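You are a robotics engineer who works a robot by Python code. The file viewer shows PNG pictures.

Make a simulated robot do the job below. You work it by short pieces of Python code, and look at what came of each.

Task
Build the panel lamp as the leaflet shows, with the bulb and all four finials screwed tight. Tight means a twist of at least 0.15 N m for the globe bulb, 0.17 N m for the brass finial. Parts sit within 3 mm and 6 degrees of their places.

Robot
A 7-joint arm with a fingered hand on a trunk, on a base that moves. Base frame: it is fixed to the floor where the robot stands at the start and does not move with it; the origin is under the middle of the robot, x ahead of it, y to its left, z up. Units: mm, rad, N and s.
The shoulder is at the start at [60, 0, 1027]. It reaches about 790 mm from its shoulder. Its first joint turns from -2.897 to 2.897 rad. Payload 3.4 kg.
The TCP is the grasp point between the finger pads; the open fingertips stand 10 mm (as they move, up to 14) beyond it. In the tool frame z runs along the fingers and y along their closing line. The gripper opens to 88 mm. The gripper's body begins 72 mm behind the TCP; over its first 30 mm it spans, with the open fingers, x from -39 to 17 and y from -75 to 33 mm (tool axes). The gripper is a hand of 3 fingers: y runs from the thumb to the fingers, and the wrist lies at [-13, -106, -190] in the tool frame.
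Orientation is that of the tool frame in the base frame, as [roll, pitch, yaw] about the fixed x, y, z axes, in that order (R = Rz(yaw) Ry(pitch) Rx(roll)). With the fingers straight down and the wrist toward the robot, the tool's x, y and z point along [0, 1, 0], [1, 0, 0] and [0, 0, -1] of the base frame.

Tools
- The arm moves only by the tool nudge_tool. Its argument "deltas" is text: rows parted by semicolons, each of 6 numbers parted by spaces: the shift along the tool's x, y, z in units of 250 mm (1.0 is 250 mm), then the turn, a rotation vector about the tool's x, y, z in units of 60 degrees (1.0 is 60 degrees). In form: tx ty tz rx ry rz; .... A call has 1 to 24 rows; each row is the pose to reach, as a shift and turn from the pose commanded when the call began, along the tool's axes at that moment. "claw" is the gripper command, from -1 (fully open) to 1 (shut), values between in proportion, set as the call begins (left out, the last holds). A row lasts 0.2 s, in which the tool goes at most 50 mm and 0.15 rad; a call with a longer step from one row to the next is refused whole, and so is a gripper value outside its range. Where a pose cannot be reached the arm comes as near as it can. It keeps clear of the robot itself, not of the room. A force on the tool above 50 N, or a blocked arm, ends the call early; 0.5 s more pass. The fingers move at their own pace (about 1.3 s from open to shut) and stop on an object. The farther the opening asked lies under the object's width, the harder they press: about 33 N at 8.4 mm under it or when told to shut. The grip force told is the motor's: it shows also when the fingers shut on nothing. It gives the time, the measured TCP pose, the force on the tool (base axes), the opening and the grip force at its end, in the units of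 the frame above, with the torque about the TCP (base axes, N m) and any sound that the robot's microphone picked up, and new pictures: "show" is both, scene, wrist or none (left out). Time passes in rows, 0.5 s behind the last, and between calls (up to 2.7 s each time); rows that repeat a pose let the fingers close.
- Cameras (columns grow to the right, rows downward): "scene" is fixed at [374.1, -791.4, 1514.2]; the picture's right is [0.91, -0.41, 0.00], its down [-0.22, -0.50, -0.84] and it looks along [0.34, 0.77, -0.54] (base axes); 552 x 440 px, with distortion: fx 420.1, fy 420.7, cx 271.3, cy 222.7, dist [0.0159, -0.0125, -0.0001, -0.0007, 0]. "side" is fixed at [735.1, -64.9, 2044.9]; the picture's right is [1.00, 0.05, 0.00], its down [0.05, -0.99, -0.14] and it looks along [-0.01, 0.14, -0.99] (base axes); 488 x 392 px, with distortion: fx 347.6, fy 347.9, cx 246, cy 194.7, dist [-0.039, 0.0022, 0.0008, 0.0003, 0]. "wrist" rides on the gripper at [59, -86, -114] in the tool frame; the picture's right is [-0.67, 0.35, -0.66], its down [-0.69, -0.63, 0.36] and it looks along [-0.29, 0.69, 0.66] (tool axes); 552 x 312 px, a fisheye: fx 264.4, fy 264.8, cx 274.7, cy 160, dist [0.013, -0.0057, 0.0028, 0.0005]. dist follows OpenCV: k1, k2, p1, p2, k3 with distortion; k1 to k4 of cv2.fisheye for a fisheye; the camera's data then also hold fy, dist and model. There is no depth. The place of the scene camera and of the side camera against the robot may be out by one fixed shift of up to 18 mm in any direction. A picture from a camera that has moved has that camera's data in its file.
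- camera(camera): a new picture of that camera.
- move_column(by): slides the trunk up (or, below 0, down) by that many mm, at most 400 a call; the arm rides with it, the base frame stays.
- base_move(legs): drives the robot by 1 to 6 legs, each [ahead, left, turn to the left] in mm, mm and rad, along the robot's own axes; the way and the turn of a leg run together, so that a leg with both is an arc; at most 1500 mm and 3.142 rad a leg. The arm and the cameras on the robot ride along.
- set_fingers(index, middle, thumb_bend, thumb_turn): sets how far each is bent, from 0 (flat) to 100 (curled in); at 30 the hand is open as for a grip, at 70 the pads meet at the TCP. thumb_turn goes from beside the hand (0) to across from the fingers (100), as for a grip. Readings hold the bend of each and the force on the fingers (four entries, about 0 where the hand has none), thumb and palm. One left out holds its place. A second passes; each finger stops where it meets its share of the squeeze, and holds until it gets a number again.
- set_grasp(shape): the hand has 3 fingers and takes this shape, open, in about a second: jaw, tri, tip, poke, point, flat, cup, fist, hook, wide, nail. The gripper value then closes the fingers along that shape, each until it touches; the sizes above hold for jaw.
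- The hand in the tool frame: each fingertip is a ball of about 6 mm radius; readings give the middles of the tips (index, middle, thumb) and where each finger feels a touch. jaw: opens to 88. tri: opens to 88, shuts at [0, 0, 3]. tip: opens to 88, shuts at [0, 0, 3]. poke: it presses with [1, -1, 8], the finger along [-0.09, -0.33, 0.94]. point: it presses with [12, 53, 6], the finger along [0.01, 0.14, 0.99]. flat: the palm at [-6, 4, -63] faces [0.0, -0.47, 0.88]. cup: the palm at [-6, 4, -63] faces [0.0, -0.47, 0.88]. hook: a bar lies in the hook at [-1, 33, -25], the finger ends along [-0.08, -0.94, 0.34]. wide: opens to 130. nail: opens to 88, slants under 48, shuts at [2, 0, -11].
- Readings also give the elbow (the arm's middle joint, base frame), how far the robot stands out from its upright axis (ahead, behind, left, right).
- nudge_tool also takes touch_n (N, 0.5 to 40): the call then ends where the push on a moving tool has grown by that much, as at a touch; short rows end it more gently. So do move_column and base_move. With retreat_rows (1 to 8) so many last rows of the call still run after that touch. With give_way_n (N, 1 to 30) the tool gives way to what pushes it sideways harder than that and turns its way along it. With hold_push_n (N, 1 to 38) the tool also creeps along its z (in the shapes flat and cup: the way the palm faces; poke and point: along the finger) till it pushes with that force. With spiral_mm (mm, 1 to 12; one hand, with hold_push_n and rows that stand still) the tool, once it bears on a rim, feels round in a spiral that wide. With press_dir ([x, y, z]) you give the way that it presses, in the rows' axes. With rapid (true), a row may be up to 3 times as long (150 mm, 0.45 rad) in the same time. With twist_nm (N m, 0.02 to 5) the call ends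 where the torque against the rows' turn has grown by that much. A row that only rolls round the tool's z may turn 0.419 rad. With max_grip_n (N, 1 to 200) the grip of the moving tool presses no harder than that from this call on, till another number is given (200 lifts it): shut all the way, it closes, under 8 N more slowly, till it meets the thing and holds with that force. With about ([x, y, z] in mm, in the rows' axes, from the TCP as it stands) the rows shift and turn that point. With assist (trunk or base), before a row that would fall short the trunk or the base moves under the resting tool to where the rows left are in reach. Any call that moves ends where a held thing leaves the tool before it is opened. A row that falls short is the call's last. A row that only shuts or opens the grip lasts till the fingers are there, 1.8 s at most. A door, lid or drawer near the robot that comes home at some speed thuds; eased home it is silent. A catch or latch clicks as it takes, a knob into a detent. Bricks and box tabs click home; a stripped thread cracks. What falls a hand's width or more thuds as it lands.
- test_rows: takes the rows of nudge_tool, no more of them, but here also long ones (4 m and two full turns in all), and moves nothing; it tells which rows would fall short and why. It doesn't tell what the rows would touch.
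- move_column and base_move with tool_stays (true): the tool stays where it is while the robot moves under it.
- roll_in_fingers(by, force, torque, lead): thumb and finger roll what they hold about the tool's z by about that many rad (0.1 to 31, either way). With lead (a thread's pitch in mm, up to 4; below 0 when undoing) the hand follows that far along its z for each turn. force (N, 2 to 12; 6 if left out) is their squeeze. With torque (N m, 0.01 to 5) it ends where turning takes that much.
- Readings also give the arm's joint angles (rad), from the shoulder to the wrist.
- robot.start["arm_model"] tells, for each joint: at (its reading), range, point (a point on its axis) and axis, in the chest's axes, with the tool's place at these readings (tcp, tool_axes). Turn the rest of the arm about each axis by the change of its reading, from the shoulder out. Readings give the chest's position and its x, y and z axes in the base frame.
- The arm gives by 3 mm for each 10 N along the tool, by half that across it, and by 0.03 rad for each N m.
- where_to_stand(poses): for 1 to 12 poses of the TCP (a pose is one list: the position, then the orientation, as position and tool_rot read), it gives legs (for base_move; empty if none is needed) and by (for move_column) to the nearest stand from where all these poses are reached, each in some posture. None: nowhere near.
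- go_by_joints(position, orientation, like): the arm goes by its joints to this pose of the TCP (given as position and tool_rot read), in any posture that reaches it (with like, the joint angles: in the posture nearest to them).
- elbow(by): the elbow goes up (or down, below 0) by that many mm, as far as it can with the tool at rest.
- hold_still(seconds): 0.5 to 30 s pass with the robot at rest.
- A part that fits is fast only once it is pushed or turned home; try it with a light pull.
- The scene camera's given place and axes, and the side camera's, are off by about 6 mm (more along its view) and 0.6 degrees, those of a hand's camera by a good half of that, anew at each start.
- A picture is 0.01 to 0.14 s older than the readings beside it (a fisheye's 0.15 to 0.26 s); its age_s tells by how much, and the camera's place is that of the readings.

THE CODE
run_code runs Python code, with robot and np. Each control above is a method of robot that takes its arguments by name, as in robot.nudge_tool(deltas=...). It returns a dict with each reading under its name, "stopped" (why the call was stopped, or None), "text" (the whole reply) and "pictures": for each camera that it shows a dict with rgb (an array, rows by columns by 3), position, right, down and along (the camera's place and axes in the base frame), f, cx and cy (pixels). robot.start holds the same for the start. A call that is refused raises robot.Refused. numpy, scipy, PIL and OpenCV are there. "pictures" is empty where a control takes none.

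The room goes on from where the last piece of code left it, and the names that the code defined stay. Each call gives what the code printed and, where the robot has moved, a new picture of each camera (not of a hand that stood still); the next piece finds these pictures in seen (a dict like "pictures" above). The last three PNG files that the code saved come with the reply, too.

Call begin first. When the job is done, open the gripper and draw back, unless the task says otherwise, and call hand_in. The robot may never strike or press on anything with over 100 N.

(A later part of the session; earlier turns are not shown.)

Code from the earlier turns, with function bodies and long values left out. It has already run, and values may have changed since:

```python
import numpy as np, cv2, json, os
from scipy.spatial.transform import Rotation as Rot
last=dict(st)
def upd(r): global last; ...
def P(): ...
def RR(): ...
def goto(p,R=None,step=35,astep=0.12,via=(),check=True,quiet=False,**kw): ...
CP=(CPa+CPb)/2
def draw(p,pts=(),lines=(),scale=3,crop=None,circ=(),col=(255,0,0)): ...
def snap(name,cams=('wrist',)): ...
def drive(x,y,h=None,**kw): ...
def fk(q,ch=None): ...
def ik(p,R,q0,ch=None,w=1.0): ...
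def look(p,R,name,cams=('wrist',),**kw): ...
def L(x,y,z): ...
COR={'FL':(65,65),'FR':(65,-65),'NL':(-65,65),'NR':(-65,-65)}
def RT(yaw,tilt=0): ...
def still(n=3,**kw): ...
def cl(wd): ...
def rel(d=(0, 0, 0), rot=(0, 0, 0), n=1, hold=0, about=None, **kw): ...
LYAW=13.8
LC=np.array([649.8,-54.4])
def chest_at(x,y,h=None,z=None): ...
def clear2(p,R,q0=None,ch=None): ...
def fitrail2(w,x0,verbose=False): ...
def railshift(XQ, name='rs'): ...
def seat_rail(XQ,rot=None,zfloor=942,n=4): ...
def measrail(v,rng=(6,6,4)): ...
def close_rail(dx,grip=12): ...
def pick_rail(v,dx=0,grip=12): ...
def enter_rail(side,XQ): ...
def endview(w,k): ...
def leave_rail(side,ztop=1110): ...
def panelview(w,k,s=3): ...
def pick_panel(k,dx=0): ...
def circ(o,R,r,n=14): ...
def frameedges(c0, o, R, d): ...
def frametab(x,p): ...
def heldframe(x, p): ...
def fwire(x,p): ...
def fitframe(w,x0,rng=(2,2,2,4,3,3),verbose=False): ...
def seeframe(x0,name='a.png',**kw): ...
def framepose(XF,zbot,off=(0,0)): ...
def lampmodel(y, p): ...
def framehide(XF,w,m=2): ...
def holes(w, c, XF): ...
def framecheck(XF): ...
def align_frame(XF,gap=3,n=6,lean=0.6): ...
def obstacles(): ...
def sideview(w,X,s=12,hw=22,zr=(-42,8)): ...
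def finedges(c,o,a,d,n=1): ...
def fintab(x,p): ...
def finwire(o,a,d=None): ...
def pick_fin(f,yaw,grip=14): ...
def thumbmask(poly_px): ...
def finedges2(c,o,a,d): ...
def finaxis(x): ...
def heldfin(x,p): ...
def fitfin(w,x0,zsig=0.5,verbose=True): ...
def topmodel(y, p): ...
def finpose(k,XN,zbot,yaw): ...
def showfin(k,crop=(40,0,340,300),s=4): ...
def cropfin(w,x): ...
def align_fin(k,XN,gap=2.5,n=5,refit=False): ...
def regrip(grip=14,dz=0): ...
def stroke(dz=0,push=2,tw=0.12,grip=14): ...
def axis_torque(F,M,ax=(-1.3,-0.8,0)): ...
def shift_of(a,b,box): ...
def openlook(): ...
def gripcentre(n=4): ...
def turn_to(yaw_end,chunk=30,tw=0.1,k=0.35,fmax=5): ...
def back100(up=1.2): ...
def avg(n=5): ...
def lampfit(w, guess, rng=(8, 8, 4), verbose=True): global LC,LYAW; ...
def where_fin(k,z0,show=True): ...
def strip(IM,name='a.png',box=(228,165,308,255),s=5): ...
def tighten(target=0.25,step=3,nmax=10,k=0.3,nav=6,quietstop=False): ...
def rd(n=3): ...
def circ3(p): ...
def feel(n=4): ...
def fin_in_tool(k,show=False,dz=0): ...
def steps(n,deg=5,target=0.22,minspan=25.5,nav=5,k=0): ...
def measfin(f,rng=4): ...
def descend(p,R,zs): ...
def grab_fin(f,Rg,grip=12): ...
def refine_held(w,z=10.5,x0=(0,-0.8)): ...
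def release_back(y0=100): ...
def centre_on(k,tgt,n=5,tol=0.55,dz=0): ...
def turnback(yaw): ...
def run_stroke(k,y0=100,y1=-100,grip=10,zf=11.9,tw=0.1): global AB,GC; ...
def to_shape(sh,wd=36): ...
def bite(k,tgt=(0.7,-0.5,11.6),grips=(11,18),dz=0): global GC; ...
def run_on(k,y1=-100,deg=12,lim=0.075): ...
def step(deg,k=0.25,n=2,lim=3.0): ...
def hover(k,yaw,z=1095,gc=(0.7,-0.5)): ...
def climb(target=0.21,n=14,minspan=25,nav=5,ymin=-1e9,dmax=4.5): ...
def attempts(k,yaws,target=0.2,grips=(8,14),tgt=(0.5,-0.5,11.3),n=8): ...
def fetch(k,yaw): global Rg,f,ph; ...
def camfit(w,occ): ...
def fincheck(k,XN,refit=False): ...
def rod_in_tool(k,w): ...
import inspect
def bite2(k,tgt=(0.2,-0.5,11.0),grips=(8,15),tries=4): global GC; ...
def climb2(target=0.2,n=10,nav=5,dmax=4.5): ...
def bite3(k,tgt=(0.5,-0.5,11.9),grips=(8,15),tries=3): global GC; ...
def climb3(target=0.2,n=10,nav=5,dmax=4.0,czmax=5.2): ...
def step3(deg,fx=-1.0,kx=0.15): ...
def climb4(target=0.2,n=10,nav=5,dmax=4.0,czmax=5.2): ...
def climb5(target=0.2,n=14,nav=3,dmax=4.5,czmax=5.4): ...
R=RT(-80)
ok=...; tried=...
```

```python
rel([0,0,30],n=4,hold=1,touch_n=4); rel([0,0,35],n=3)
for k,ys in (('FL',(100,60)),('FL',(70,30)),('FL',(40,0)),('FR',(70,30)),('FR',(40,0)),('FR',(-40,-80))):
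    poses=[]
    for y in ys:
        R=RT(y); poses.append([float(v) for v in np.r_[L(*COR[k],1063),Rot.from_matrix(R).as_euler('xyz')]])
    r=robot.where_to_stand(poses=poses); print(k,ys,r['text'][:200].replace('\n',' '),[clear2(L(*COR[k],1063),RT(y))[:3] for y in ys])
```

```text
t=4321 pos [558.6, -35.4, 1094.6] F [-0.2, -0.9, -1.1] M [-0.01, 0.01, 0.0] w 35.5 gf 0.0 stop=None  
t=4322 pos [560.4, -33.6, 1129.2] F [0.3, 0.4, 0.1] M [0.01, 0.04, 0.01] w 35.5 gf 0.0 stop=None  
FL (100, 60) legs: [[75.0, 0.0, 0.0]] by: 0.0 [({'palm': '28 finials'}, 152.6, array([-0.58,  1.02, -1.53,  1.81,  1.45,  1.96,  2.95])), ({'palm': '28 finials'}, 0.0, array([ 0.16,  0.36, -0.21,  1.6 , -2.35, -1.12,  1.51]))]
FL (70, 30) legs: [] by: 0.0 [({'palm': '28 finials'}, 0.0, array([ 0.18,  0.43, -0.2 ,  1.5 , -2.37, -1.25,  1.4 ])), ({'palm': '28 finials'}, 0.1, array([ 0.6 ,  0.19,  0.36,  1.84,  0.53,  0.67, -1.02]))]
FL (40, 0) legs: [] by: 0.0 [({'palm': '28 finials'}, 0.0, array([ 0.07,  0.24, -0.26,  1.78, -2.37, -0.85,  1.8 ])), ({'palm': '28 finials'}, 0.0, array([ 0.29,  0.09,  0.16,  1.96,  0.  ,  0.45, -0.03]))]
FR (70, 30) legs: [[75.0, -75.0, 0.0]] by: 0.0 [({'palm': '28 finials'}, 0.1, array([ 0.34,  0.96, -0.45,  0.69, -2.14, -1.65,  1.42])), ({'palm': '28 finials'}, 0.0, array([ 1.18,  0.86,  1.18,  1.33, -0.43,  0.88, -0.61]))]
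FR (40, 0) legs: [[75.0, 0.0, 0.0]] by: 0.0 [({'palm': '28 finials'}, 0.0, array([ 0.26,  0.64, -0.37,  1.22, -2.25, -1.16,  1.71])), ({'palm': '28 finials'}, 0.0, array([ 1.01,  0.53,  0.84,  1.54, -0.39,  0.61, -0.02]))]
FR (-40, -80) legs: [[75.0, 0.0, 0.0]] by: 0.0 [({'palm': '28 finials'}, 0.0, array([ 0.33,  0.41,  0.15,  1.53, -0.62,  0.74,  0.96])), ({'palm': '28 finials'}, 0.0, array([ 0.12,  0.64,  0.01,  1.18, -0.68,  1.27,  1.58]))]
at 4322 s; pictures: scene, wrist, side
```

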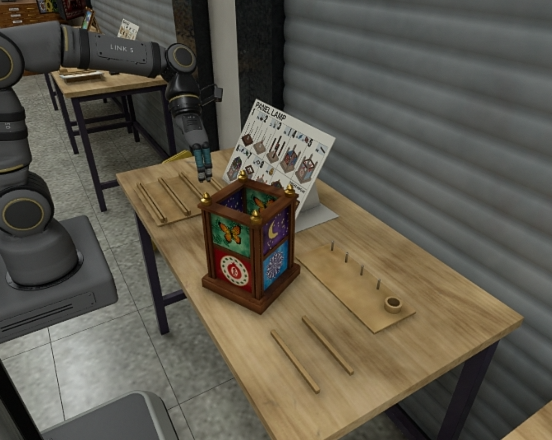

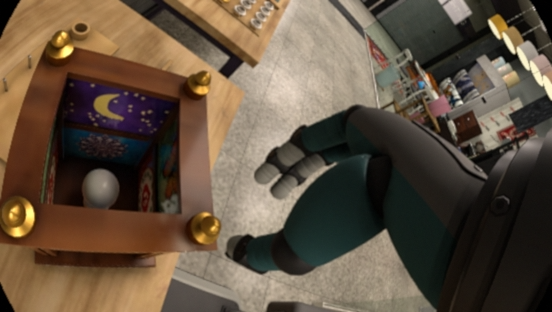

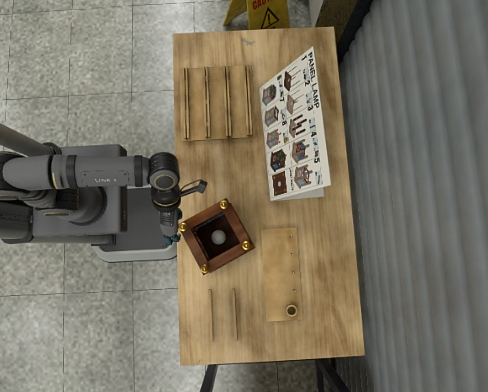

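```python
hover('FL',55)
r=rel([0,0,1073-P()[2]],n=5,touch_n=2.5,hold=1)
print(clear2(P(),RR())[0])
x,p,a=fin_in_tool('FL',show=True)
```

```text
[-0.066, 0.33, -0.476, 1.574, 0.829, 1.168, -1.524]
t=4329 pos [674.3, 35.3, 1074.3] F [-0.3, 0.4, 0.3] M [-0.01, 0.02, 0.01] w 35.5 gf 0.1 stop=None  
{'palm': '40 finials'}
cam [-0.3 -0.7 -1.9] n 41 rod in tool [ 0.4 -1.1 21.1] axis [ 0.   -0.01 -1.  ] | finial [ 0.5 -1.4] n 38
at 4329 s; pictures: scene, wrist, side, a.png
```

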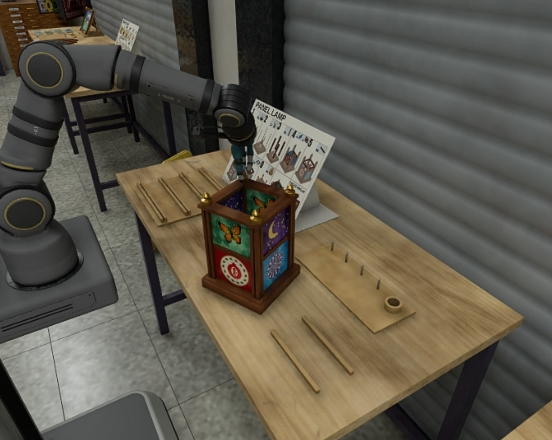

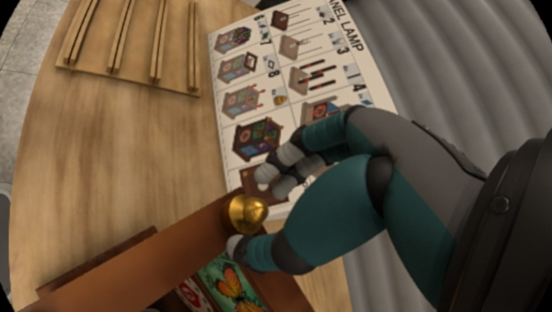

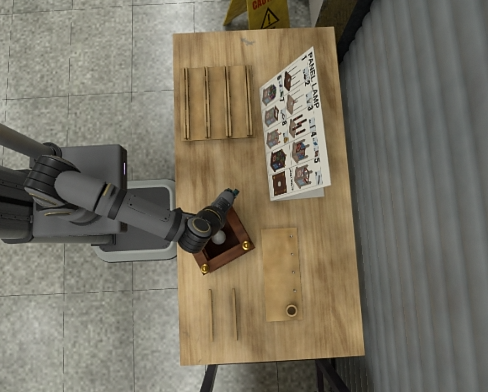

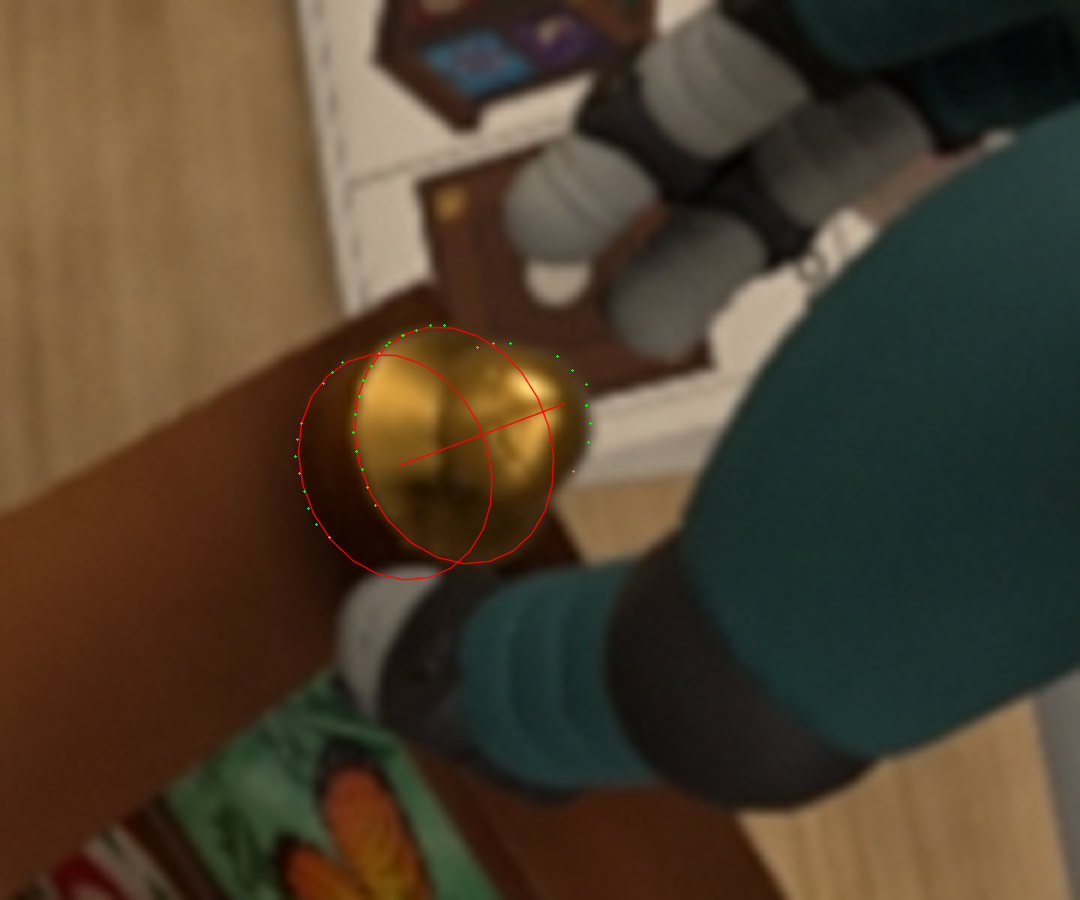

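```python
ok=False; tried=0
for y in [55,43,67,31]:
    turnback(y)
    if bite3('FL',tgt=(1.0,-0.4,11.7),tries=1):
        s,ok=climb5(0.205,n=9); tried+=1
        if ok or tried>=2 or s['span']<24 or np.linalg.norm(s['F'])>5.5: break
print(ok)
```

```text
cam [-0.3 -0.7 -1.7] n 41 rod in tool [ 0.4 -1.1 21.3] axis [ 0.   -0.01 -1.  ] | finial [ 0.4 -1.5] n 39
cam [-0.4 -0.7 -2.4] n 39 rod in tool [ 0.7  0.2 11. ] axis [ 0.   -0.01 -1.  ] | finial [ 0.8 -0. ] n 31
cam [-0.5 -0.7 -1.9] n 38 rod in tool [ 1.1 -0.1 12. ] axis [ 0.   -0.01 -1.  ] | finial [ 1.2 -0.3] n 34
yaw 55 tq -0.012 span 31.2 gf 2 f [1.3 1.  2.8] F [ 0.1 -1.   0.1] Mxy [-0.02 -0.01] T [[7.5, 16.4, 4.2], [-7.0, 13.5, 3.0], [0.5, -16.3, 2.6]] C [[6.0, 10.7, 4.1], [-4.0, 10.0, 2.0], [0.1, -12.2, 0.7]]
centre [ 2.47 -0.09]
yaw 55 tq -0.009 span 29.6 gf 6 f [3.3 1.9 5.5] F [ 0.1 -0.9 -0. ] Mxy [-0.04 -0.01] T [[5.9, 15.5, 3.3], [-7.4, 11.7, 3.1], [0.4, -16.0, 2.2]] C [[5.6, 10.8, 4.2], [-3.9, 9.2, 1.7], [-0.2, -12.1, 0.9]]
yaw 55 tq -0.023 span 29.8 gf 11 f [5.6 4.3 9.9] F [ 0.5 -0.7 -0.3] Mxy [-0.03 -0.01] T [[5.9, 15.5, 3.3], [-7.4, 11.7, 3.1], [0.1, -16.2, 2.4]] C [[6.1, 11.2, 2.8], [-4.3, 9.2, 4.4], [0.2, -12.4, 1.0]]
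yaw 55 tq -0.036 span 29.8 gf 11 f [5.6 4.4 9.9] F [ 0.2 -0.8  0.1] Mxy [-0.04  0.  ] T [[5.9, 15.5, 3.3], [-7.4, 11.7, 3.1], [0.1, -16.2, 2.4]] C [[5.5, 11.3, 3.3], [-4.3, 9.1, 4.2], [0.4, -11.7, 0.7]]
yaw 51 tq -0.017 span 27.9 gf 15 f [ 7.7  4.7 14.3] F [-0.2 -2.5  0.1] Mxy [-0.03 -0.01] T [[8.1, 14.4, 2.6], [-8.5, 10.0, 2.9], [0.4, -15.7, 1.8]] C [[7.1, 11.3, 2.9], [-5.1, 9.0, 3.4], [0.0, -11.3, 1.2]]
      Ftool [-1.4 -2.1 -0.1]
yaw 46 tq 0.030 span 26.3 gf 15 f [ 8.3  4.8 14.9] F [-0.1 -2.  -0.1] Mxy [-0.04  0.  ] T [[8.0, 14.2, 3.2], [-8.5, 10.0, 2.9], [-0.2, -14.2, 2.0]] C [[7.9, 10.8, 3.2], [-4.8, 8.2, 3.0], [0.1, -11.1, 0.9]]
      Ftool [-1.3 -1.5  0.1]
yaw 42 tq 0.082 span 25.8 gf 15 f [ 8.7  4.5 14.5] F [ 0.4 -1.7 -0.2] Mxy [-0.06  0.02] T [[7.5, 13.6, 2.4], [-8.5, 10.0, 2.9], [-1.4, -14.0, 2.0]] C [[7.1, 10.8, 3.0], [-4.9, 8.2, 3.0], [0.2, -11.3, 1.2]]
      Ftool [-1.5 -0.8  0.2]
yaw 37 tq 0.125 span 26.8 gf 15 f [ 9.5  4.3 15.4] F [ 0.6 -2.2 -0.2] Mxy [-0.04 -0.  ] T [[8.0, 14.7, 2.6], [-7.2, 11.0, 2.1], [-1.4, -14.0, 2.0]] C [[6.9, 10.8, 2.4], [-4.9, 8.6, 2.9], [0.3, -11.2, 1.2]]
      Ftool [-2.1 -0.8  0.2]
yaw 33 tq 0.162 span 28.1 gf 15 f [ 9.3  4.7 16.7] F [-0.5 -3.9  0.1] Mxy [-0.05 -0.01] T [[8.0, 14.7, 2.6], [-7.2, 11.0, 2.1], [0.6, -15.3, 2.8]] C [[6.9, 11.3, 1.6], [-4.7, 7.9, 3.1], [1.0, -11.0, 1.3]]
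      Ftool [-3.  -2.6 -0.1]
yaw 29 tq 0.191 span 27.1 gf 16 f [10.6  4.5 16.5] F [ 0.5 -3.   0. ] Mxy [-0.03 -0.03] T [[8.0, 14.7, 2.6], [-7.2, 11.0, 2.1], [0.1, -14.3, 2.6]] C [[7.2, 11.1, 2.2], [-4.8, 8.9, 3.0], [0.8, -10.8, 1.1]]
      Ftool [-2.8 -1.  -0. ]
yaw 25 tq 0.158 span 27.0 gf 15 f [11.6  4.3 16.2] F [ 0.4 -2.6  0.1] Mxy [-0.08  0.  ] T [[8.0, 14.8, 2.6], [-7.6, 10.6, 2.2], [0.1, -14.3, 2.6]] C [[6.8, 11.2, 3.1], [-4.8, 8.7, 4.4], [1.5, -11.0, 1.2]]
      Ftool [-2.5 -0.8 -0.1]
yaw 21 tq 0.190 span 27.0 gf 16 f [11.5  4.3 17.2] F [-0.1 -4.4 -0. ] Mxy [-0.07  0.01] T [[8.1, 15.1, 2.6], [-7.3, 10.3, 2.7], [0.1, -14.3, 2.6]] C [[7.1, 11.8, 3.0], [-3.0, 7.9, 3.7], [1.1, -11.0, 0.8]]
      Ftool [-4.1 -1.7  0. ]
yaw 18 tq 0.097 span 24.6 gf 15 f [ 9.2  1.1 15.1] F [ 0.6 -6.7 -0.1] Mxy [-0.03  0.01] T [[5.5, 14.4, 3.5], [-7.6, 8.5, 2.1], [0.3, -13.2, 2.0]] C [[6.4, 11.9, 3.2], [-3.4, 6.1, 0.0], [2.2, -10.1, 1.4]]
      Ftool [-6.5 -1.5  0.1]
weak
best 0.191
False
at 4372 s; pictures: scene, wrist, side
```

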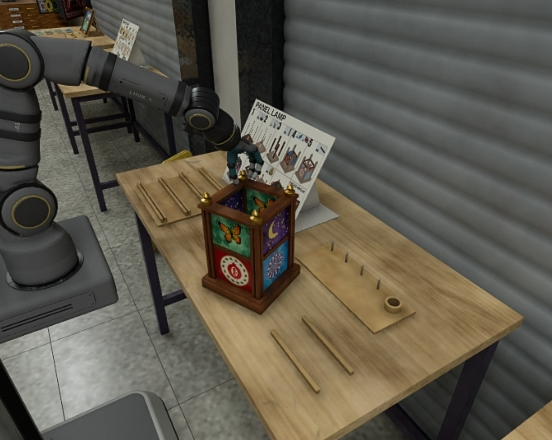

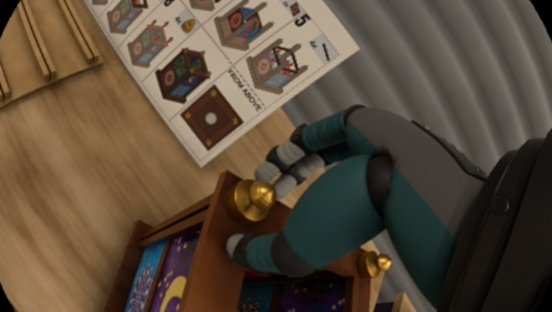

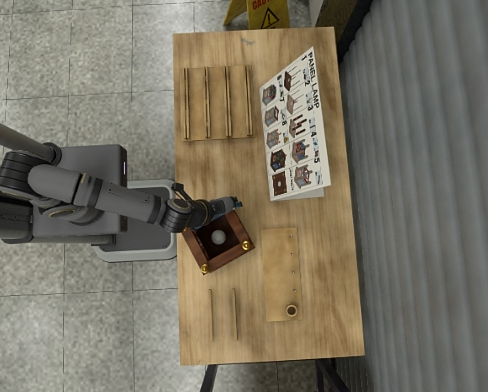

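```python
print(last['force'])
rel([0,0,30],n=4,hold=1,touch_n=4); rel([0,0,45],n=3)
drive(232,10)
Rv=RT(LYAW,25); w=look(L(-10,10,1270)-Rv@CP,Rv,'top_done2')
old=(LC.copy(),LYAW)
w,M=lampfit(w,[*LC,LYAW],(8,8,5))
print(old)
for ys in ((70,30),(40,0),(100,60),(-40,-80)):
    k='FR'; poses=[]
    for y in ys:
        R=RT(y); poses.append([float(v) for v in np.r_[L(*COR[k],1063),Rot.from_matrix(R).as_euler('xyz')]])
    r=robot.where_to_stand(poses=poses); print(k,ys,r['text'][:200].replace('\n',' '),[clear2(L(*COR[k],1063),RT(y))[:3] for y in ys])
```

```text
[-0.9, 0.5, 0.1]
t=4373 pos [671.9, 30.6, 1094.2] F [-0.5, -0.3, -0.2] M [-0.02, -0.01, -0.02] w 35.5 gf 0.1 stop=None  
t=4374 pos [674.1, 31.4, 1140.6] F [-0.3, -0.3, 0.0] M [0.03, 0.02, -0.01] w 35.5 gf 0.0 stop=None  
base [232.0, 9.7, 0.105] t=4375 pos [746.9, 16.5, 1141.0] F [0.6, 0.0, 0.7] M [-0.01, 0.0, 0.0] w 35.5 gf 0.0 stop=None
t=4377 pos [691.3, -82.6, 1134.4] F [0.5, -0.1, -0.1] M [-0.01, -0.01, 0.01] w 35.5 gf 0.2 stop=None err [ 1.6  0.5 -1.1] 0.004
top_done2 [-0.098, 0.291, -0.621, 1.428, 0.346, 1.358, -0.997]
fit [ 0.23  1.07 -0.    1.42] +- [0.05 0.05 0.06 0.11] n 138 med 0.09 px
lamp [652.72 -53.64] 32.01215673525042 dz 1.4153212560181494
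(array([652.49, -54.71]), np.float64(32.016619535904795))
FR (70, 30) legs: [[75.0, 0.0, 0.0]] by: 0.0 [({'palm': '28 finials'}, 0.0, array([ 0.28,  0.55, -0.37,  1.35,  0.84,  1.45, -1.91])), ({'palm': '28 finials'}, 0.0, array([ 0.04,  0.29, -0.55,  1.75,  0.87,  0.93, -1.42]))]
FR (40, 0) legs: [] by: 0.0 [({'palm': '28 finials'}, 0.0, array([ 0.11,  0.35, -0.51,  1.66,  0.89,  1.07, -1.57])), ({'palm': '28 finials'}, 0.0, array([-0.18,  0.14, -0.63,  1.92,  0.53,  0.54, -0.69]))]
FR (100, 60) legs: [[75.0, -75.0, 0.0]] by: 0.0 [({'palm': '28 finials'}, 0.0, array([ 0.37,  0.77, -0.23,  0.98,  0.69,  1.79, -2.19])), ({'palm': '28 finials'}, 0.0, array([ 0.23,  0.48, -0.42,  1.47,  0.87,  1.33, -1.81]))]
FR (-40, -80) legs: [] by: 0.0 [({'palm': '28 finials'}, 0.0, array([-1.02,  0.7 , -1.57,  1.91,  0.69,  0.67,  0.06])), ({'palm': '28 finials'}, 0.0, array([-0.9 ,  1.01, -1.57,  1.63,  0.52,  1.1 ,  0.91]))]
at 4377 s; pictures: scene, wrist, side
```

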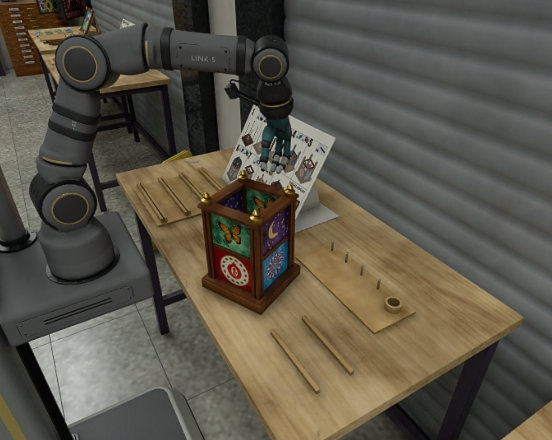

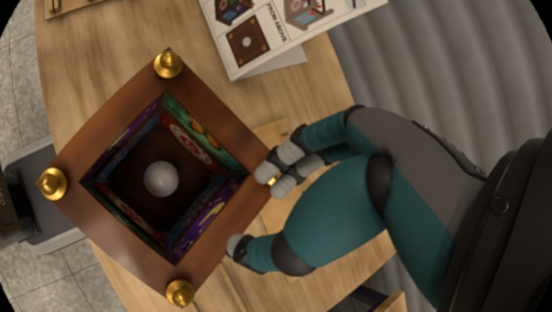

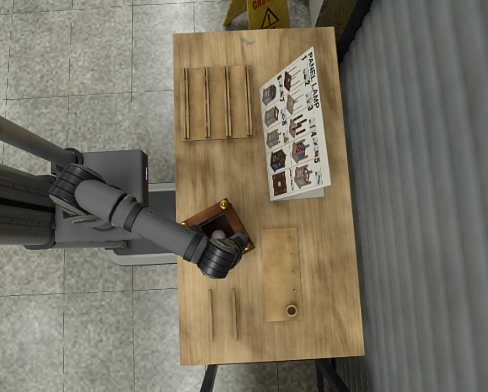

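```python
hover('FR',62)
r=rel([0,0,1073-P()[2]],n=5,touch_n=2.5,hold=1)
print(clear2(P(),RR())[0],last['joint angles'])
x,p,a=fin_in_tool('FR',show=True)
ok=bite3('FR',tgt=(1.0,-0.4,11.7),tries=1)
print(ok)
```

```text
[0.23, 0.476, -0.435, 1.367, 0.85, 1.428, -1.768]
t=4381 pos [742.2, -74.4, 1071.9] F [0.0, -0.7, 0.3] M [-0.01, 0.01, 0.0] w 35.5 gf 0.0 stop=None  
{'palm': '37 finials'} [0.232, 0.49, -0.422, 1.421, 0.862, 1.375, -1.812]
cam [ 1.1  0.5 -1.4] n 120 rod in tool [-0.3 -1.2 19. ] axis [-0.  0. -1.] | finial [-0.7 -0.8] n 37
cam [ 1.1  0.5 -1.3] n 119 rod in tool [-0.3 -1.2 19.1] axis [-0.  0. -1.] | finial [-0.7 -0.8] n 37
cam [ 1.1  0.9 -1.7] n 115 rod in tool [ 2.1 -0.8 10.9] axis [-0. -0. -1.] | finial [ 1.6 -0.3] n 33
cam [ 0.4  0.4 -1.3] n 116 rod in tool [ 1.8 -0.9 11.7] axis [-0.  0. -1.] | finial [ 1.4 -0.5] n 33
yaw 62 tq 0.004 span 31.4 gf 3 f [2.8 1.  2.6] F [0.2 1.2 0.4] Mxy [0.01 0.01] T [[8.2, 13.9, 4.2], [-7.7, 13.3, 3.0], [0.0, -17.8, 3.3]] C [[5.8, 10.0, 4.1], [-5.0, 8.8, 3.1], [1.0, -13.1, 3.1]]
centre [ 1.19 -1.15]
yaw 62 tq 0.009 span 30.1 gf 5 f [5.1 2.3 5.8] F [0.1 1.1 0.5] Mxy [-0.02 -0.  ] T [[8.1, 12.9, 4.1], [-8.1, 12.2, 3.4], [-0.7, -17.5, 3.5]] C [[6.2, 10.1, 3.9], [-5.0, 8.8, 2.8], [1.1, -13.3, 3.0]]
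yaw 62 tq 0.024 span 28.4 gf 10 f [ 8.4  4.  10.3] F [0.6 1.  0. ] Mxy [-0.04  0.  ] T [[8.1, 12.9, 4.1], [-7.9, 11.7, 2.1], [-0.3, -16.2, 1.8]] C [[5.9, 9.8, 4.4], [-4.4, 8.7, 3.3], [1.6, -13.1, 1.9]]
True
at 4398 s; pictures: scene, wrist, side, a.png
```

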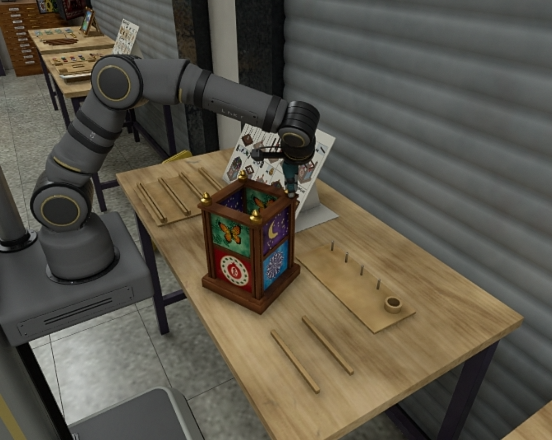

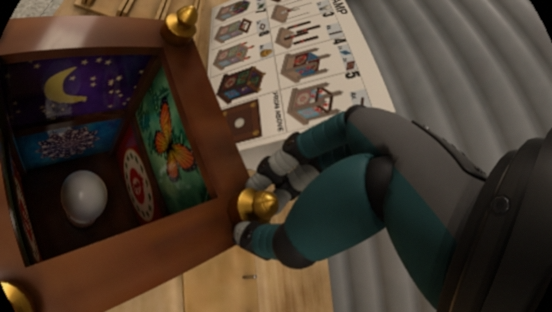

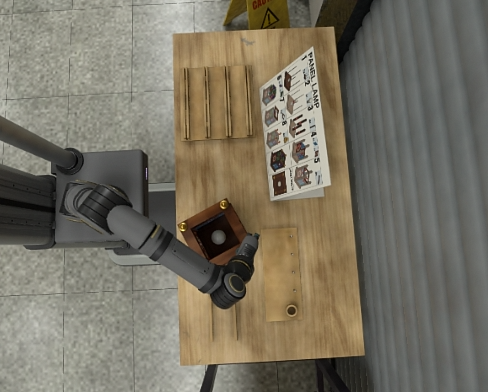

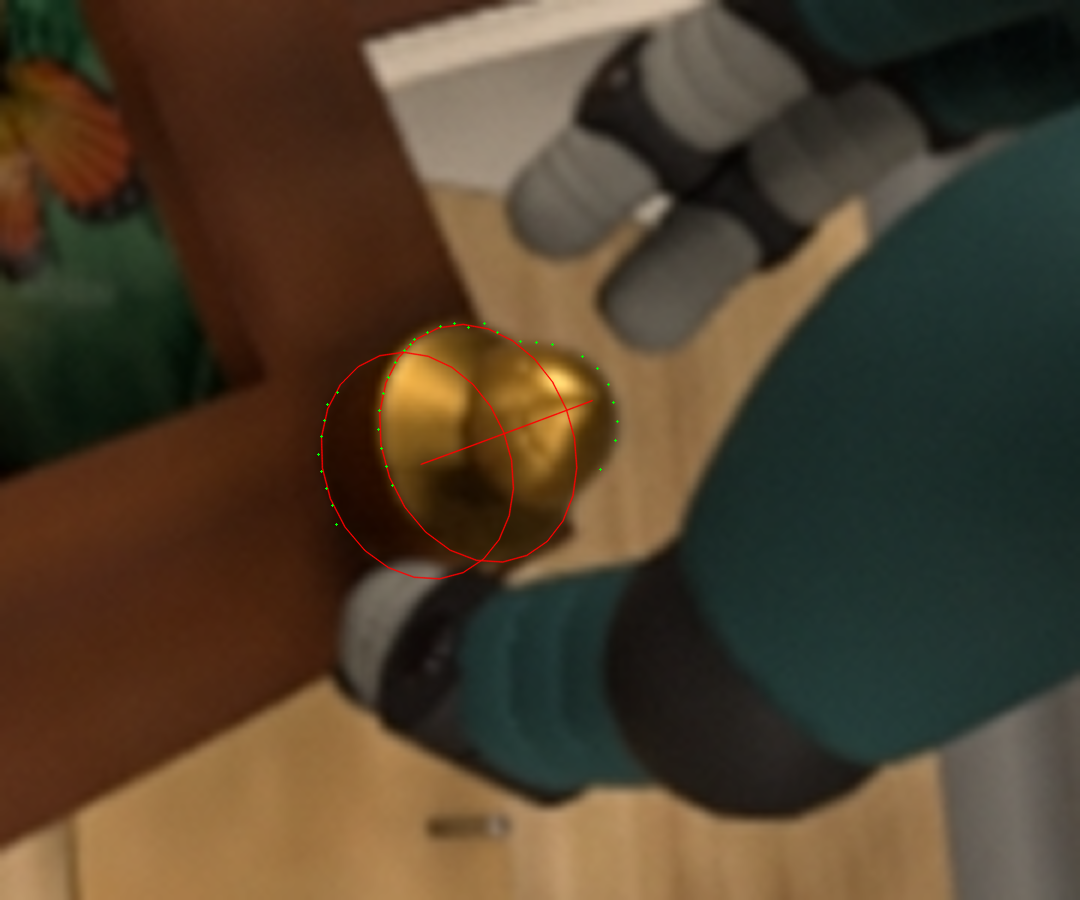

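```python
s,ok=climb5(0.2,n=8)
print(ok)
if ok: still(4,claw=cl(36))
```

```text
yaw 62 tq 0.025 span 29.1 gf 11 f [ 8.4  3.8 10.6] F [1.1 0.4 0.1] Mxy [-0.03  0.01] T [[8.1, 12.9, 4.1], [-7.9, 11.7, 2.1], [-0.2, -16.8, 1.7]] C [[6.1, 10.0, 3.8], [-4.2, 9.0, 3.7], [0.8, -13.2, 1.8]]
yaw 58 tq 0.023 span 28.2 gf 15 f [13.6 10.  14.1] F [-0.1  1.5  0.1] Mxy [-0.04 -0.02] T [[7.4, 12.9, 4.0], [-7.9, 11.7, 2.1], [0.1, -15.9, 2.2]] C [[4.7, 11.0, 3.9], [-5.0, 9.2, 5.8], [0.0, -12.1, 2.0]]
      Ftool [ 0.9  1.2 -0.1]
weak
best 0.025
False
at 4403 s; pictures: scene, wrist, side
```

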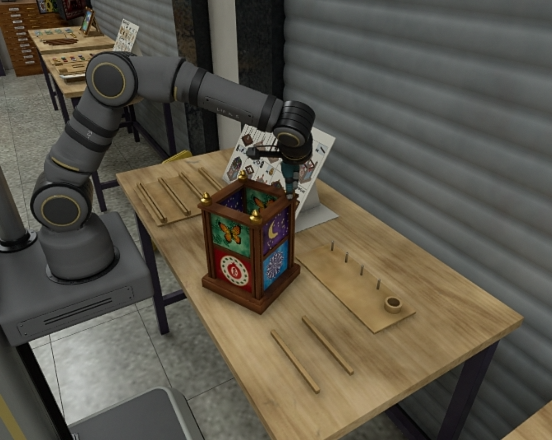

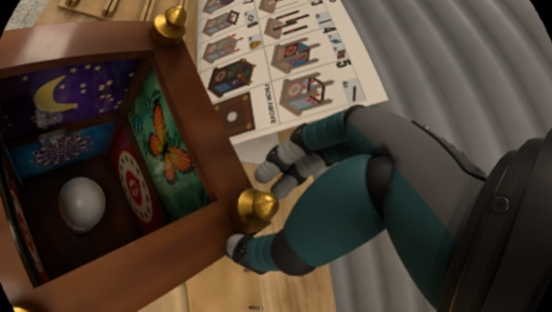

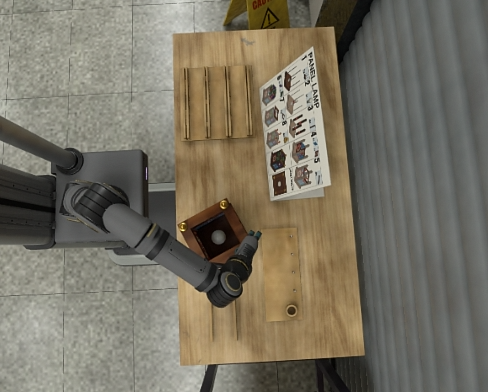

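```python
ok=False; tried=0
for y in [48,36,70,24]:
    turnback(y)
    if bite3('FR',tgt=(1.0,-0.4,11.9),tries=1):
        s,ok=climb5(0.195,n=8); tried+=1
        if ok or tried>=2 or s['span']<24 or np.linalg.norm(s['F'])>5.5: break
print(ok)
still(4,claw=cl(36))
```

```text
cam [ 0.6  0.3 -2. ] n 92 rod in tool [ 1.2 -1.1 12.1] axis [-0.  0. -1.] | finial [ 0.9 -0.5] n 28
yaw 48 tq 0.004 span 30.8 gf 3 f [1.1 1.4 2.8] F [ 0.5 -0.9  0. ] Mxy [-0.02 -0.  ] T [[6.9, 16.0, 2.8], [-5.9, 11.9, 4.8], [0.4, -16.8, 1.8]] C [[7.0, 10.1, 3.2], [-3.8, 9.0, 2.9], [1.0, -13.0, 0.8]]
centre [ 3.94 -0.9 ]
yaw 48 tq 0.030 span 30.6 gf 6 f [2.3 2.6 5.3] F [ 1.1 -1.3  0.1] Mxy [-0.02  0.  ] T [[6.9, 16.0, 2.8], [-7.4, 10.7, 2.9], [0.8, -17.3, 1.8]] C [[7.1, 10.0, 3.1], [-4.1, 7.8, 1.9], [2.5, -13.0, 0.6]]
yaw 48 tq -0.007 span 26.9 gf 15 f [ 6.9  5.6 13.8] F [ 0.9 -2.1 -0.1] Mxy [-0.08 -0.  ] T [[7.5, 14.3, 3.1], [-8.3, 9.8, 3.2], [0.5, -14.8, 2.4]] C [[7.0, 11.1, 2.3], [-4.9, 7.2, 2.9], [1.3, -12.0, 1.1]]
yaw 48 tq -0.005 span 27.8 gf 15 f [ 7.8  5.6 14.2] F [ 0.9 -2.3  0.1] Mxy [-0.05  0.  ] T [[7.5, 14.3, 3.1], [-8.3, 9.8, 3.2], [0.2, -15.7, 2.3]] C [[7.4, 10.7, 2.7], [-4.7, 7.4, 2.7], [0.6, -11.8, 1.2]]
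yaw 43 tq 0.007 span 27.1 gf 15 f [ 7.9  5.2 14. ] F [ 1.  -1.9 -0.1] Mxy [-0.06 -0.03] T [[7.5, 14.3, 3.1], [-8.3, 9.8, 3.2], [0.0, -15.0, 2.7]] C [[7.9, 9.9, 3.1], [-4.8, 6.9, 2.8], [0.6, -11.8, 1.5]]
      Ftool [-2.  -0.6  0.1]
yaw 39 tq 0.105 span 27.1 gf 15 f [ 7.9  5.4 14.2] F [ 0.3 -1.1 -0.2] Mxy [-0.08  0.  ] T [[8.3, 12.4, 3.3], [-7.9, 10.5, 4.3], [0.5, -15.7, 1.6]] C [[6.9, 10.1, 2.9], [-5.8, 7.0, 3.1], [1.0, -11.7, 1.0]]
      Ftool [-1.  -0.5  0.2]
yaw 34 tq 0.128 span 27.4 gf 15 f [ 8.6  4.9 15.1] F [-0.6 -0.7 -2.8] Mxy [-0.08 -0.  ] T [[8.7, 12.4, 2.1], [-7.9, 10.5, 4.3], [0.5, -16.0, 2.7]] C [[6.9, 10.2, 2.2], [-5.7, 7.1, 3.1], [0.6, -13.5, 0.7]]
      Ftool [-0.2 -0.9  2.8]
yaw 30 tq 0.160 span 26.4 gf 15 f [ 9.   6.1 14.9] F [ 2.  -1.6 -0.3] Mxy [-0.06 -0.02] T [[8.7, 12.4, 2.1], [-7.9, 10.5, 4.3], [-0.1, -15.0, 3.0]] C [[6.9, 10.1, 2.1], [-6.1, 7.4, 3.8], [1.1, -12.3, 1.2]]
      Ftool [-2.4  1.   0.3]
yaw 26 tq 0.199 span 26.6 gf 15 f [10.1  6.  16.4] F [ 1.6 -2.1 -0.7] Mxy [-0.03 -0.02] T [[6.0, 12.7, 2.9], [-8.3, 10.6, 3.8], [-0.1, -15.0, 3.0]] C [[5.2, 11.1, 2.3], [-6.1, 7.1, 3.8], [1.3, -12.0, 1.2]]
      Ftool [-2.6  0.5  0.7]
yaw 26 tq 0.168 span 26.9 gf 15 f [ 9.4  5.6 16. ] F [ 1.7 -2.5 -1.2] Mxy [-0.07 -0.01] T [[7.3, 12.6, 3.2], [-8.3, 10.6, 3.8], [0.0, -15.3, 1.9]] C [[5.6, 10.0, 2.0], [-6.0, 7.1, 3.9], [1.4, -12.0, 1.0]]
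yaw 23 tq 0.166 span 26.8 gf 15 f [10.3  6.2 15.6] F [ 2.1 -2.7 -1.7] Mxy [-0.07 -0.02] T [[8.9, 13.3, 3.1], [-7.9, 9.7, 3.9], [0.0, -15.3, 1.9]] C [[5.9, 11.2, 1.9], [-4.4, 8.0, 4.7], [1.0, -12.0, 1.3]]
      Ftool [-3.3  0.9  1.8]
yaw 20 tq 0.206 span 27.1 gf 15 f [10.7  6.4 16.4] F [ 1.7 -2.4 -2.3] Mxy [-0.09 -0.02] T [[8.9, 13.3, 3.1], [-7.2, 10.2, 2.8], [0.0, -15.3, 1.9]] C [[6.5, 10.7, 2.0], [-3.9, 7.9, 6.0], [1.4, -11.9, 0.7]]
      Ftool [-2.8  0.8  2.4]
weak
best 0.206
cam [ 0.9  0.8 -0.9] n 79 rod in tool [ 2.3 -1.  11.6] axis [-0.  0. -1.] | finial [ 2.1 -0.4] n 31
cam [ 0.7  0.3 -1.4] n 78 rod in tool [ 1.6 -0.7 12.2] axis [-0.  0. -1.] | finial [ 1.4 -0.1] n 29
yaw 36 tq -0.025 span 30.1 gf 3 f [2.8 1.  3.1] F [ 0.5  0.2 -0.3] Mxy [0.02 0.01] T [[7.9, 13.8, 3.4], [-7.7, 11.8, 3.5], [0.1, -17.3, 2.1]] C [[6.7, 10.0, 2.9], [-5.2, 8.1, 1.8], [0.1, -12.3, 1.1]]
centre [ 2.11 -1.03]
yaw 36 tq 0.002 span 28.4 gf 8 f [4.9 2.7 7.3] F [ 0.5 -0.4  0.2] Mxy [-0.05 -0.01] T [[7.8, 13.7, 3.4], [-6.9, 11.2, 3.0], [-0.2, -16.0, 2.4]] C [[7.2, 9.8, 3.2], [-4.9, 8.2, 2.4], [0.9, -12.2, 0.8]]
yaw 36 tq -0.046 span 27.2 gf 16 f [ 8.6  4.8 12.5] F [ 1.7 -1.  -0.2] Mxy [-0.06  0.01] T [[7.1, 13.3, 4.2], [-7.1, 11.1, 3.0], [0.2, -15.0, 2.4]] C [[7.3, 10.2, 3.3], [-4.8, 8.1, 2.3], [0.3, -12.0, 1.0]]
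yaw 36 tq -0.021 span 26.8 gf 15 f [ 9.6  4.7 13.8] F [ 1.7 -1.4  0. ] Mxy [-0.08 -0.02] T [[7.6, 13.2, 3.7], [-7.2, 11.1, 3.0], [0.3, -14.7, 2.4]] C [[7.4, 10.3, 2.2], [-5.0, 7.8, 2.6], [0.8, -12.5, 0.8]]
yaw 32 tq 0.002 span 27.4 gf 15 f [ 9.4  4.4 14.7] F [-0.9 -0.2 -0.1] Mxy [-0.05  0.  ] T [[8.0, 13.2, 2.9], [-6.7, 10.8, 3.4], [-0.4, -15.4, 1.7]] C [[7.1, 10.2, 2.8], [-5.4, 8.3, 3.3], [0.1, -12.2, 1.1]]
      Ftool [ 0.3 -0.8  0.1]
yaw 27 tq 0.095 span 26.3 gf 14 f [10.5  4.5 16.2] F [-0.9 -0.7 -0.9] Mxy [-0.06 -0.03] T [[7.0, 12.3, 3.5], [-6.5, 10.6, 3.6], [-1.8, -14.8, 1.8]] C [[6.2, 9.9, 2.1], [-4.8, 8.3, 3.1], [-0.2, -11.9, 0.8]]
      Ftool [-0.2 -1.1  0.9]
yaw 23 tq 0.181 span 26.5 gf 14 f [11.   4.1 17. ] F [-1.  -0.8 -1.2] Mxy [-0.05 -0.  ] T [[7.0, 12.3, 3.5], [-7.4, 11.1, 4.0], [-1.8, -14.8, 1.8]] C [[6.3, 10.3, 2.0], [-6.0, 8.1, 3.0], [-0.0, -12.5, 1.1]]
      Ftool [-0.4 -1.2  1.2]
yaw 20 tq 0.233 span 26.4 gf 15 f [12.1  4.1 17.5] F [-0.3 -1.8 -0.7] Mxy [-0.05 -0.04] T [[7.0, 12.3, 3.5], [-7.6, 10.8, 4.2], [-1.8, -14.8, 1.8]] C [[6.0, 10.2, 3.2], [-5.1, 8.1, 4.4], [0.5, -12.3, 1.1]]
      Ftool [-1.6 -0.9  0.7]
yaw 20 tq 0.203 span 26.3 gf 15 f [12.2  4.2 17.7] F [-0.2 -2.1 -0.6] Mxy [-0.07 -0.01] T [[7.0, 12.3, 3.5], [-7.6, 10.8, 4.2], [-1.8, -14.8, 1.8]] C [[5.9, 11.1, 3.1], [-6.0, 7.9, 4.0], [0.4, -12.1, 1.0]]
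tight 0.203
True
at 4477 s; pictures: scene, wrist, side
```

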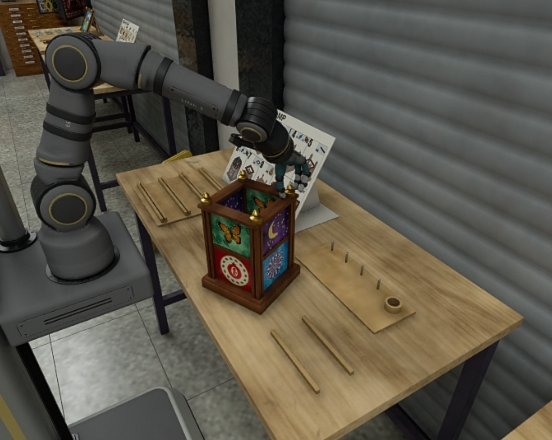

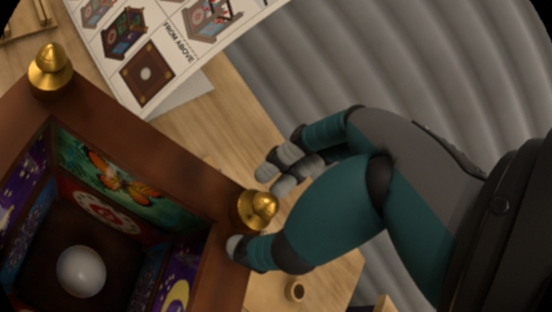

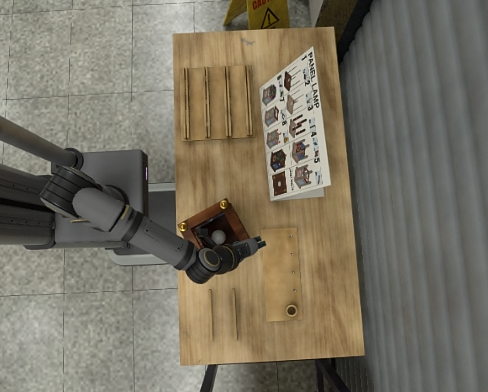

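```python
rel([0,0,30],n=4,hold=1,touch_n=4); rel([0,0,50],n=3)
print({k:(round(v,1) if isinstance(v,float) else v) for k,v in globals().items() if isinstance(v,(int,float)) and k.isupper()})
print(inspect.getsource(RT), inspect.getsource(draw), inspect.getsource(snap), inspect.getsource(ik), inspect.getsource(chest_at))
for (pt,yaw) in (((-76,-105),75),((-76,-105),60),((-76,-105),90),((76,105),-35),((76,105),-55)):
    p=L(*pt,842); R=RT(yaw,-35)
    r=robot.where_to_stand(poses=[[float(v) for v in np.r_[p,Rot.from_matrix(R).as_euler('xyz')]]])
    print(pt,yaw,p,r['text'].replace('\n',' '),clear2(p,R))
```

```text
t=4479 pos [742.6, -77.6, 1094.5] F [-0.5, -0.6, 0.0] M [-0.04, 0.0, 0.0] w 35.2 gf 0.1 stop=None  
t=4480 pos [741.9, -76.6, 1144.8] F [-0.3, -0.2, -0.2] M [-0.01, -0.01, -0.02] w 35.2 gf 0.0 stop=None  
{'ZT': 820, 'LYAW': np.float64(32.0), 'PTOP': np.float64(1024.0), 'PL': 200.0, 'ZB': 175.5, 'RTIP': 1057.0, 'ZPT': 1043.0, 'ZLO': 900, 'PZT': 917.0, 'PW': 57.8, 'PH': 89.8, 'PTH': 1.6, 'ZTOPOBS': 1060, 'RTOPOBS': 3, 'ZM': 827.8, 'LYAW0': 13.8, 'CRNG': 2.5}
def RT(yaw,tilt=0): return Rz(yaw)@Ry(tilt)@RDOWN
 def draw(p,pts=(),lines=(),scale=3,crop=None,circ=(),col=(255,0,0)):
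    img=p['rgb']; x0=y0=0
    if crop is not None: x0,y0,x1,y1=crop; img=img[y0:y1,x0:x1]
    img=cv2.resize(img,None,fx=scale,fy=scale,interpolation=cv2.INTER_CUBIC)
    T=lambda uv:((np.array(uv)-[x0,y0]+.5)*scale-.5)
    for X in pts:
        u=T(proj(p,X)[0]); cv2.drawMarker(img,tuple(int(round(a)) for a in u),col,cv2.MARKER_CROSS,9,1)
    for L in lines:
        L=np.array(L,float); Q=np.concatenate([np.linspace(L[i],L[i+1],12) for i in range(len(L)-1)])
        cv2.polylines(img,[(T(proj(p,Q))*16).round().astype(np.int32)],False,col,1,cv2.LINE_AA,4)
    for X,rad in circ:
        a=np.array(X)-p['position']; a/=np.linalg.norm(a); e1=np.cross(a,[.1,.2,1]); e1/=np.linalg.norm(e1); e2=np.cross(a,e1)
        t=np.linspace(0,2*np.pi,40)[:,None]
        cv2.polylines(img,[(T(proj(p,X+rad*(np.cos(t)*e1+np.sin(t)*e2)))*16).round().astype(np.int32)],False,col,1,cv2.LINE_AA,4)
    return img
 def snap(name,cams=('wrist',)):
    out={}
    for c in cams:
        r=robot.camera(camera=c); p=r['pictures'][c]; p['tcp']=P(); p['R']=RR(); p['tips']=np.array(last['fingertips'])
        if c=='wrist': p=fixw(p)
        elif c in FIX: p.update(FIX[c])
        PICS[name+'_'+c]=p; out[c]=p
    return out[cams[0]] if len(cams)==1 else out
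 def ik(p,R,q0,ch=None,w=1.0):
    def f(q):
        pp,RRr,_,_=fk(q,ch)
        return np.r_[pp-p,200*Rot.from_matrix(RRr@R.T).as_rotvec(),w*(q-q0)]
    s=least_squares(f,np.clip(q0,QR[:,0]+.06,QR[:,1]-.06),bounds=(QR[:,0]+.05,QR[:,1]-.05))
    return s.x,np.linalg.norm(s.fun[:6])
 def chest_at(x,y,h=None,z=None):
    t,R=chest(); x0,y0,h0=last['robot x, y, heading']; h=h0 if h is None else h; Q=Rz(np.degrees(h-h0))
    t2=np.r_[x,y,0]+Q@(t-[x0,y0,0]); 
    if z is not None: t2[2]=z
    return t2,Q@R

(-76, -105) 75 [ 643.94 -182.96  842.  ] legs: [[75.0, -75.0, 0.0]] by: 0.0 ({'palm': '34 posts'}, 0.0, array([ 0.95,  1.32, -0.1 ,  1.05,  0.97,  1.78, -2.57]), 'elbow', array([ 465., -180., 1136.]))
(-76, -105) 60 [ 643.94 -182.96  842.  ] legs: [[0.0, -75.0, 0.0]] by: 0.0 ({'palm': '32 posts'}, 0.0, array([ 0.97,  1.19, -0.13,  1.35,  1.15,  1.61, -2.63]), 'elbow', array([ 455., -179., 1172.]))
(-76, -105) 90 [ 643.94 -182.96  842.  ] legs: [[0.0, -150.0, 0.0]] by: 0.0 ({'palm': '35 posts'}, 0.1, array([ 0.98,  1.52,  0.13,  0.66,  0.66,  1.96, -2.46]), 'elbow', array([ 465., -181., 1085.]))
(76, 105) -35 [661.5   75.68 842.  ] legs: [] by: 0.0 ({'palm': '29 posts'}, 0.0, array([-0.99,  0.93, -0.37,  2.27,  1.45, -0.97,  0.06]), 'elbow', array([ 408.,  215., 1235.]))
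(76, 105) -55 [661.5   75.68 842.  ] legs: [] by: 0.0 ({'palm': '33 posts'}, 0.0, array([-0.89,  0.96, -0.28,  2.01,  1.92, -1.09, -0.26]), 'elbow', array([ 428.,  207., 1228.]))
at 4480 s; pictures: scene, wrist, side
```

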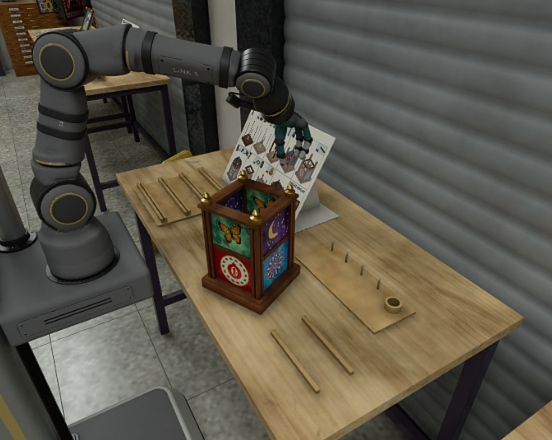

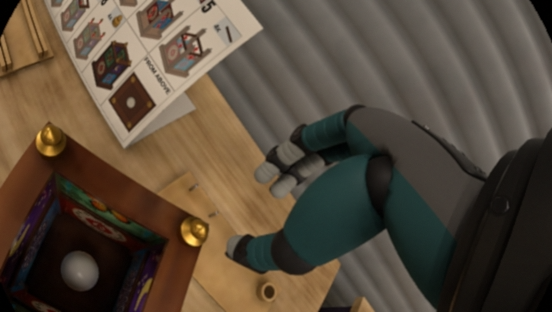

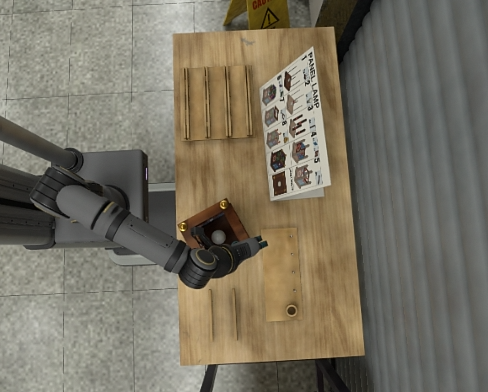

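```python
upd(robot.set_grasp(shape='jaw')); still(8,claw=1,max_grip_n=15); print(last['fingertips'])
goto(np.r_[P()[:2],1150],RT(30,0),quiet=True)
drive(250,-140)
def lowest(p,R,q):
    _,_,J,ax=fk(q); T_=lambda v:np.array(p)+R@np.array(v,float)
    return dict(wrist=round(J[5][2]-50),cam=round(T_([60,-92,-122])[2]-20),thumb=round(T_([0,-50,-50])[2]-10),J5=J[5].round())
R1=RT(92,-40)
for pt in ((-65,-135,1130),(-65,-135,1000),(-65,-125,885),(-65,-88,885),(-80,-56,885)):
    p=L(*pt); o=clear2(p,R1); print(pt,p,o,lowest(p,R1,o[2]))
r=robot.where_to_stand(poses=[[float(v) for v in np.r_[L(*pt),Rot.from_matrix(R1).as_euler('xyz')]] for pt in ((-65,-135,1130),(-65,-125,885),(-80,-56,885))]); print(r['text'])
```

```text
[[6.3, -2.9, 2.3], [-9.6, 2.1, 2.8], [-1.2, 1.2, -0.4]]
base [250.5, -137.5, 0.105] t=4489 pos [761.2, -227.9, 1150.9] F [1.0, -0.2, -0.9] M [0.0, 0.02, 0.02] w 0.0 gf 14.9 stop=None
(-65, -135, 1130) [ 669.17 -202.57 1130.  ] ({}, 0.0, array([ 0.94,  0.58,  0.28,  1.44,  0.93,  1.96, -2.15]), 'elbow', array([ 435., -252., 1305.])) {'wrist': 1157, 'cam': 1144, 'thumb': 1126, 'J5': array([ 689., -405., 1207.])}
(-65, -135, 1000) [ 669.17 -202.57 1000.  ] ({'palm': '64 frame'}, 0.0, array([ 0.61,  0.81, -0.17,  1.5 ,  1.01,  1.93, -2.53]), 'elbow', array([ 496., -240., 1260.])) {'wrist': 1027, 'cam': 1014, 'thumb': 996, 'J5': array([ 689., -405., 1077.])}
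(-65, -125, 885) [ 663.87 -194.09  885.  ] ({'palm': '58 posts'}, 0.0, array([ 0.66,  1.09, -0.08,  1.43,  0.96,  1.77, -2.68]), 'elbow', array([ 521., -266., 1195.])) {'wrist': 912, 'cam': 899, 'thumb': 881, 'J5': array([ 684., -397.,  962.])}
(-65, -88, 885) [ 644.25 -162.72  885.  ] ({'palm': '22 posts'}, 0.0, array([ 0.62,  1.01, -0.08,  1.62,  0.97,  1.69, -2.76]), 'elbow', array([ 519., -253., 1215.])) {'wrist': 912, 'cam': 899, 'thumb': 881, 'J5': array([ 664., -365.,  962.])}
(-80, -56, 885) [ 614.57 -143.54  885.  ] ({'palm': '1 posts'}, 0.0, array([ 0.61,  0.93, -0.09,  1.8 ,  0.97,  1.64, -2.84]), 'elbow', array([ 513., -246., 1232.])) {'wrist': 912, 'cam': 899, 'thumb': 881, 'J5': array([ 634., -346.,  962.])}
legs: [[75.0, 0.0, 0.0]]
by: 0.0
at 4490 s; pictures: scene, wrist, side
```

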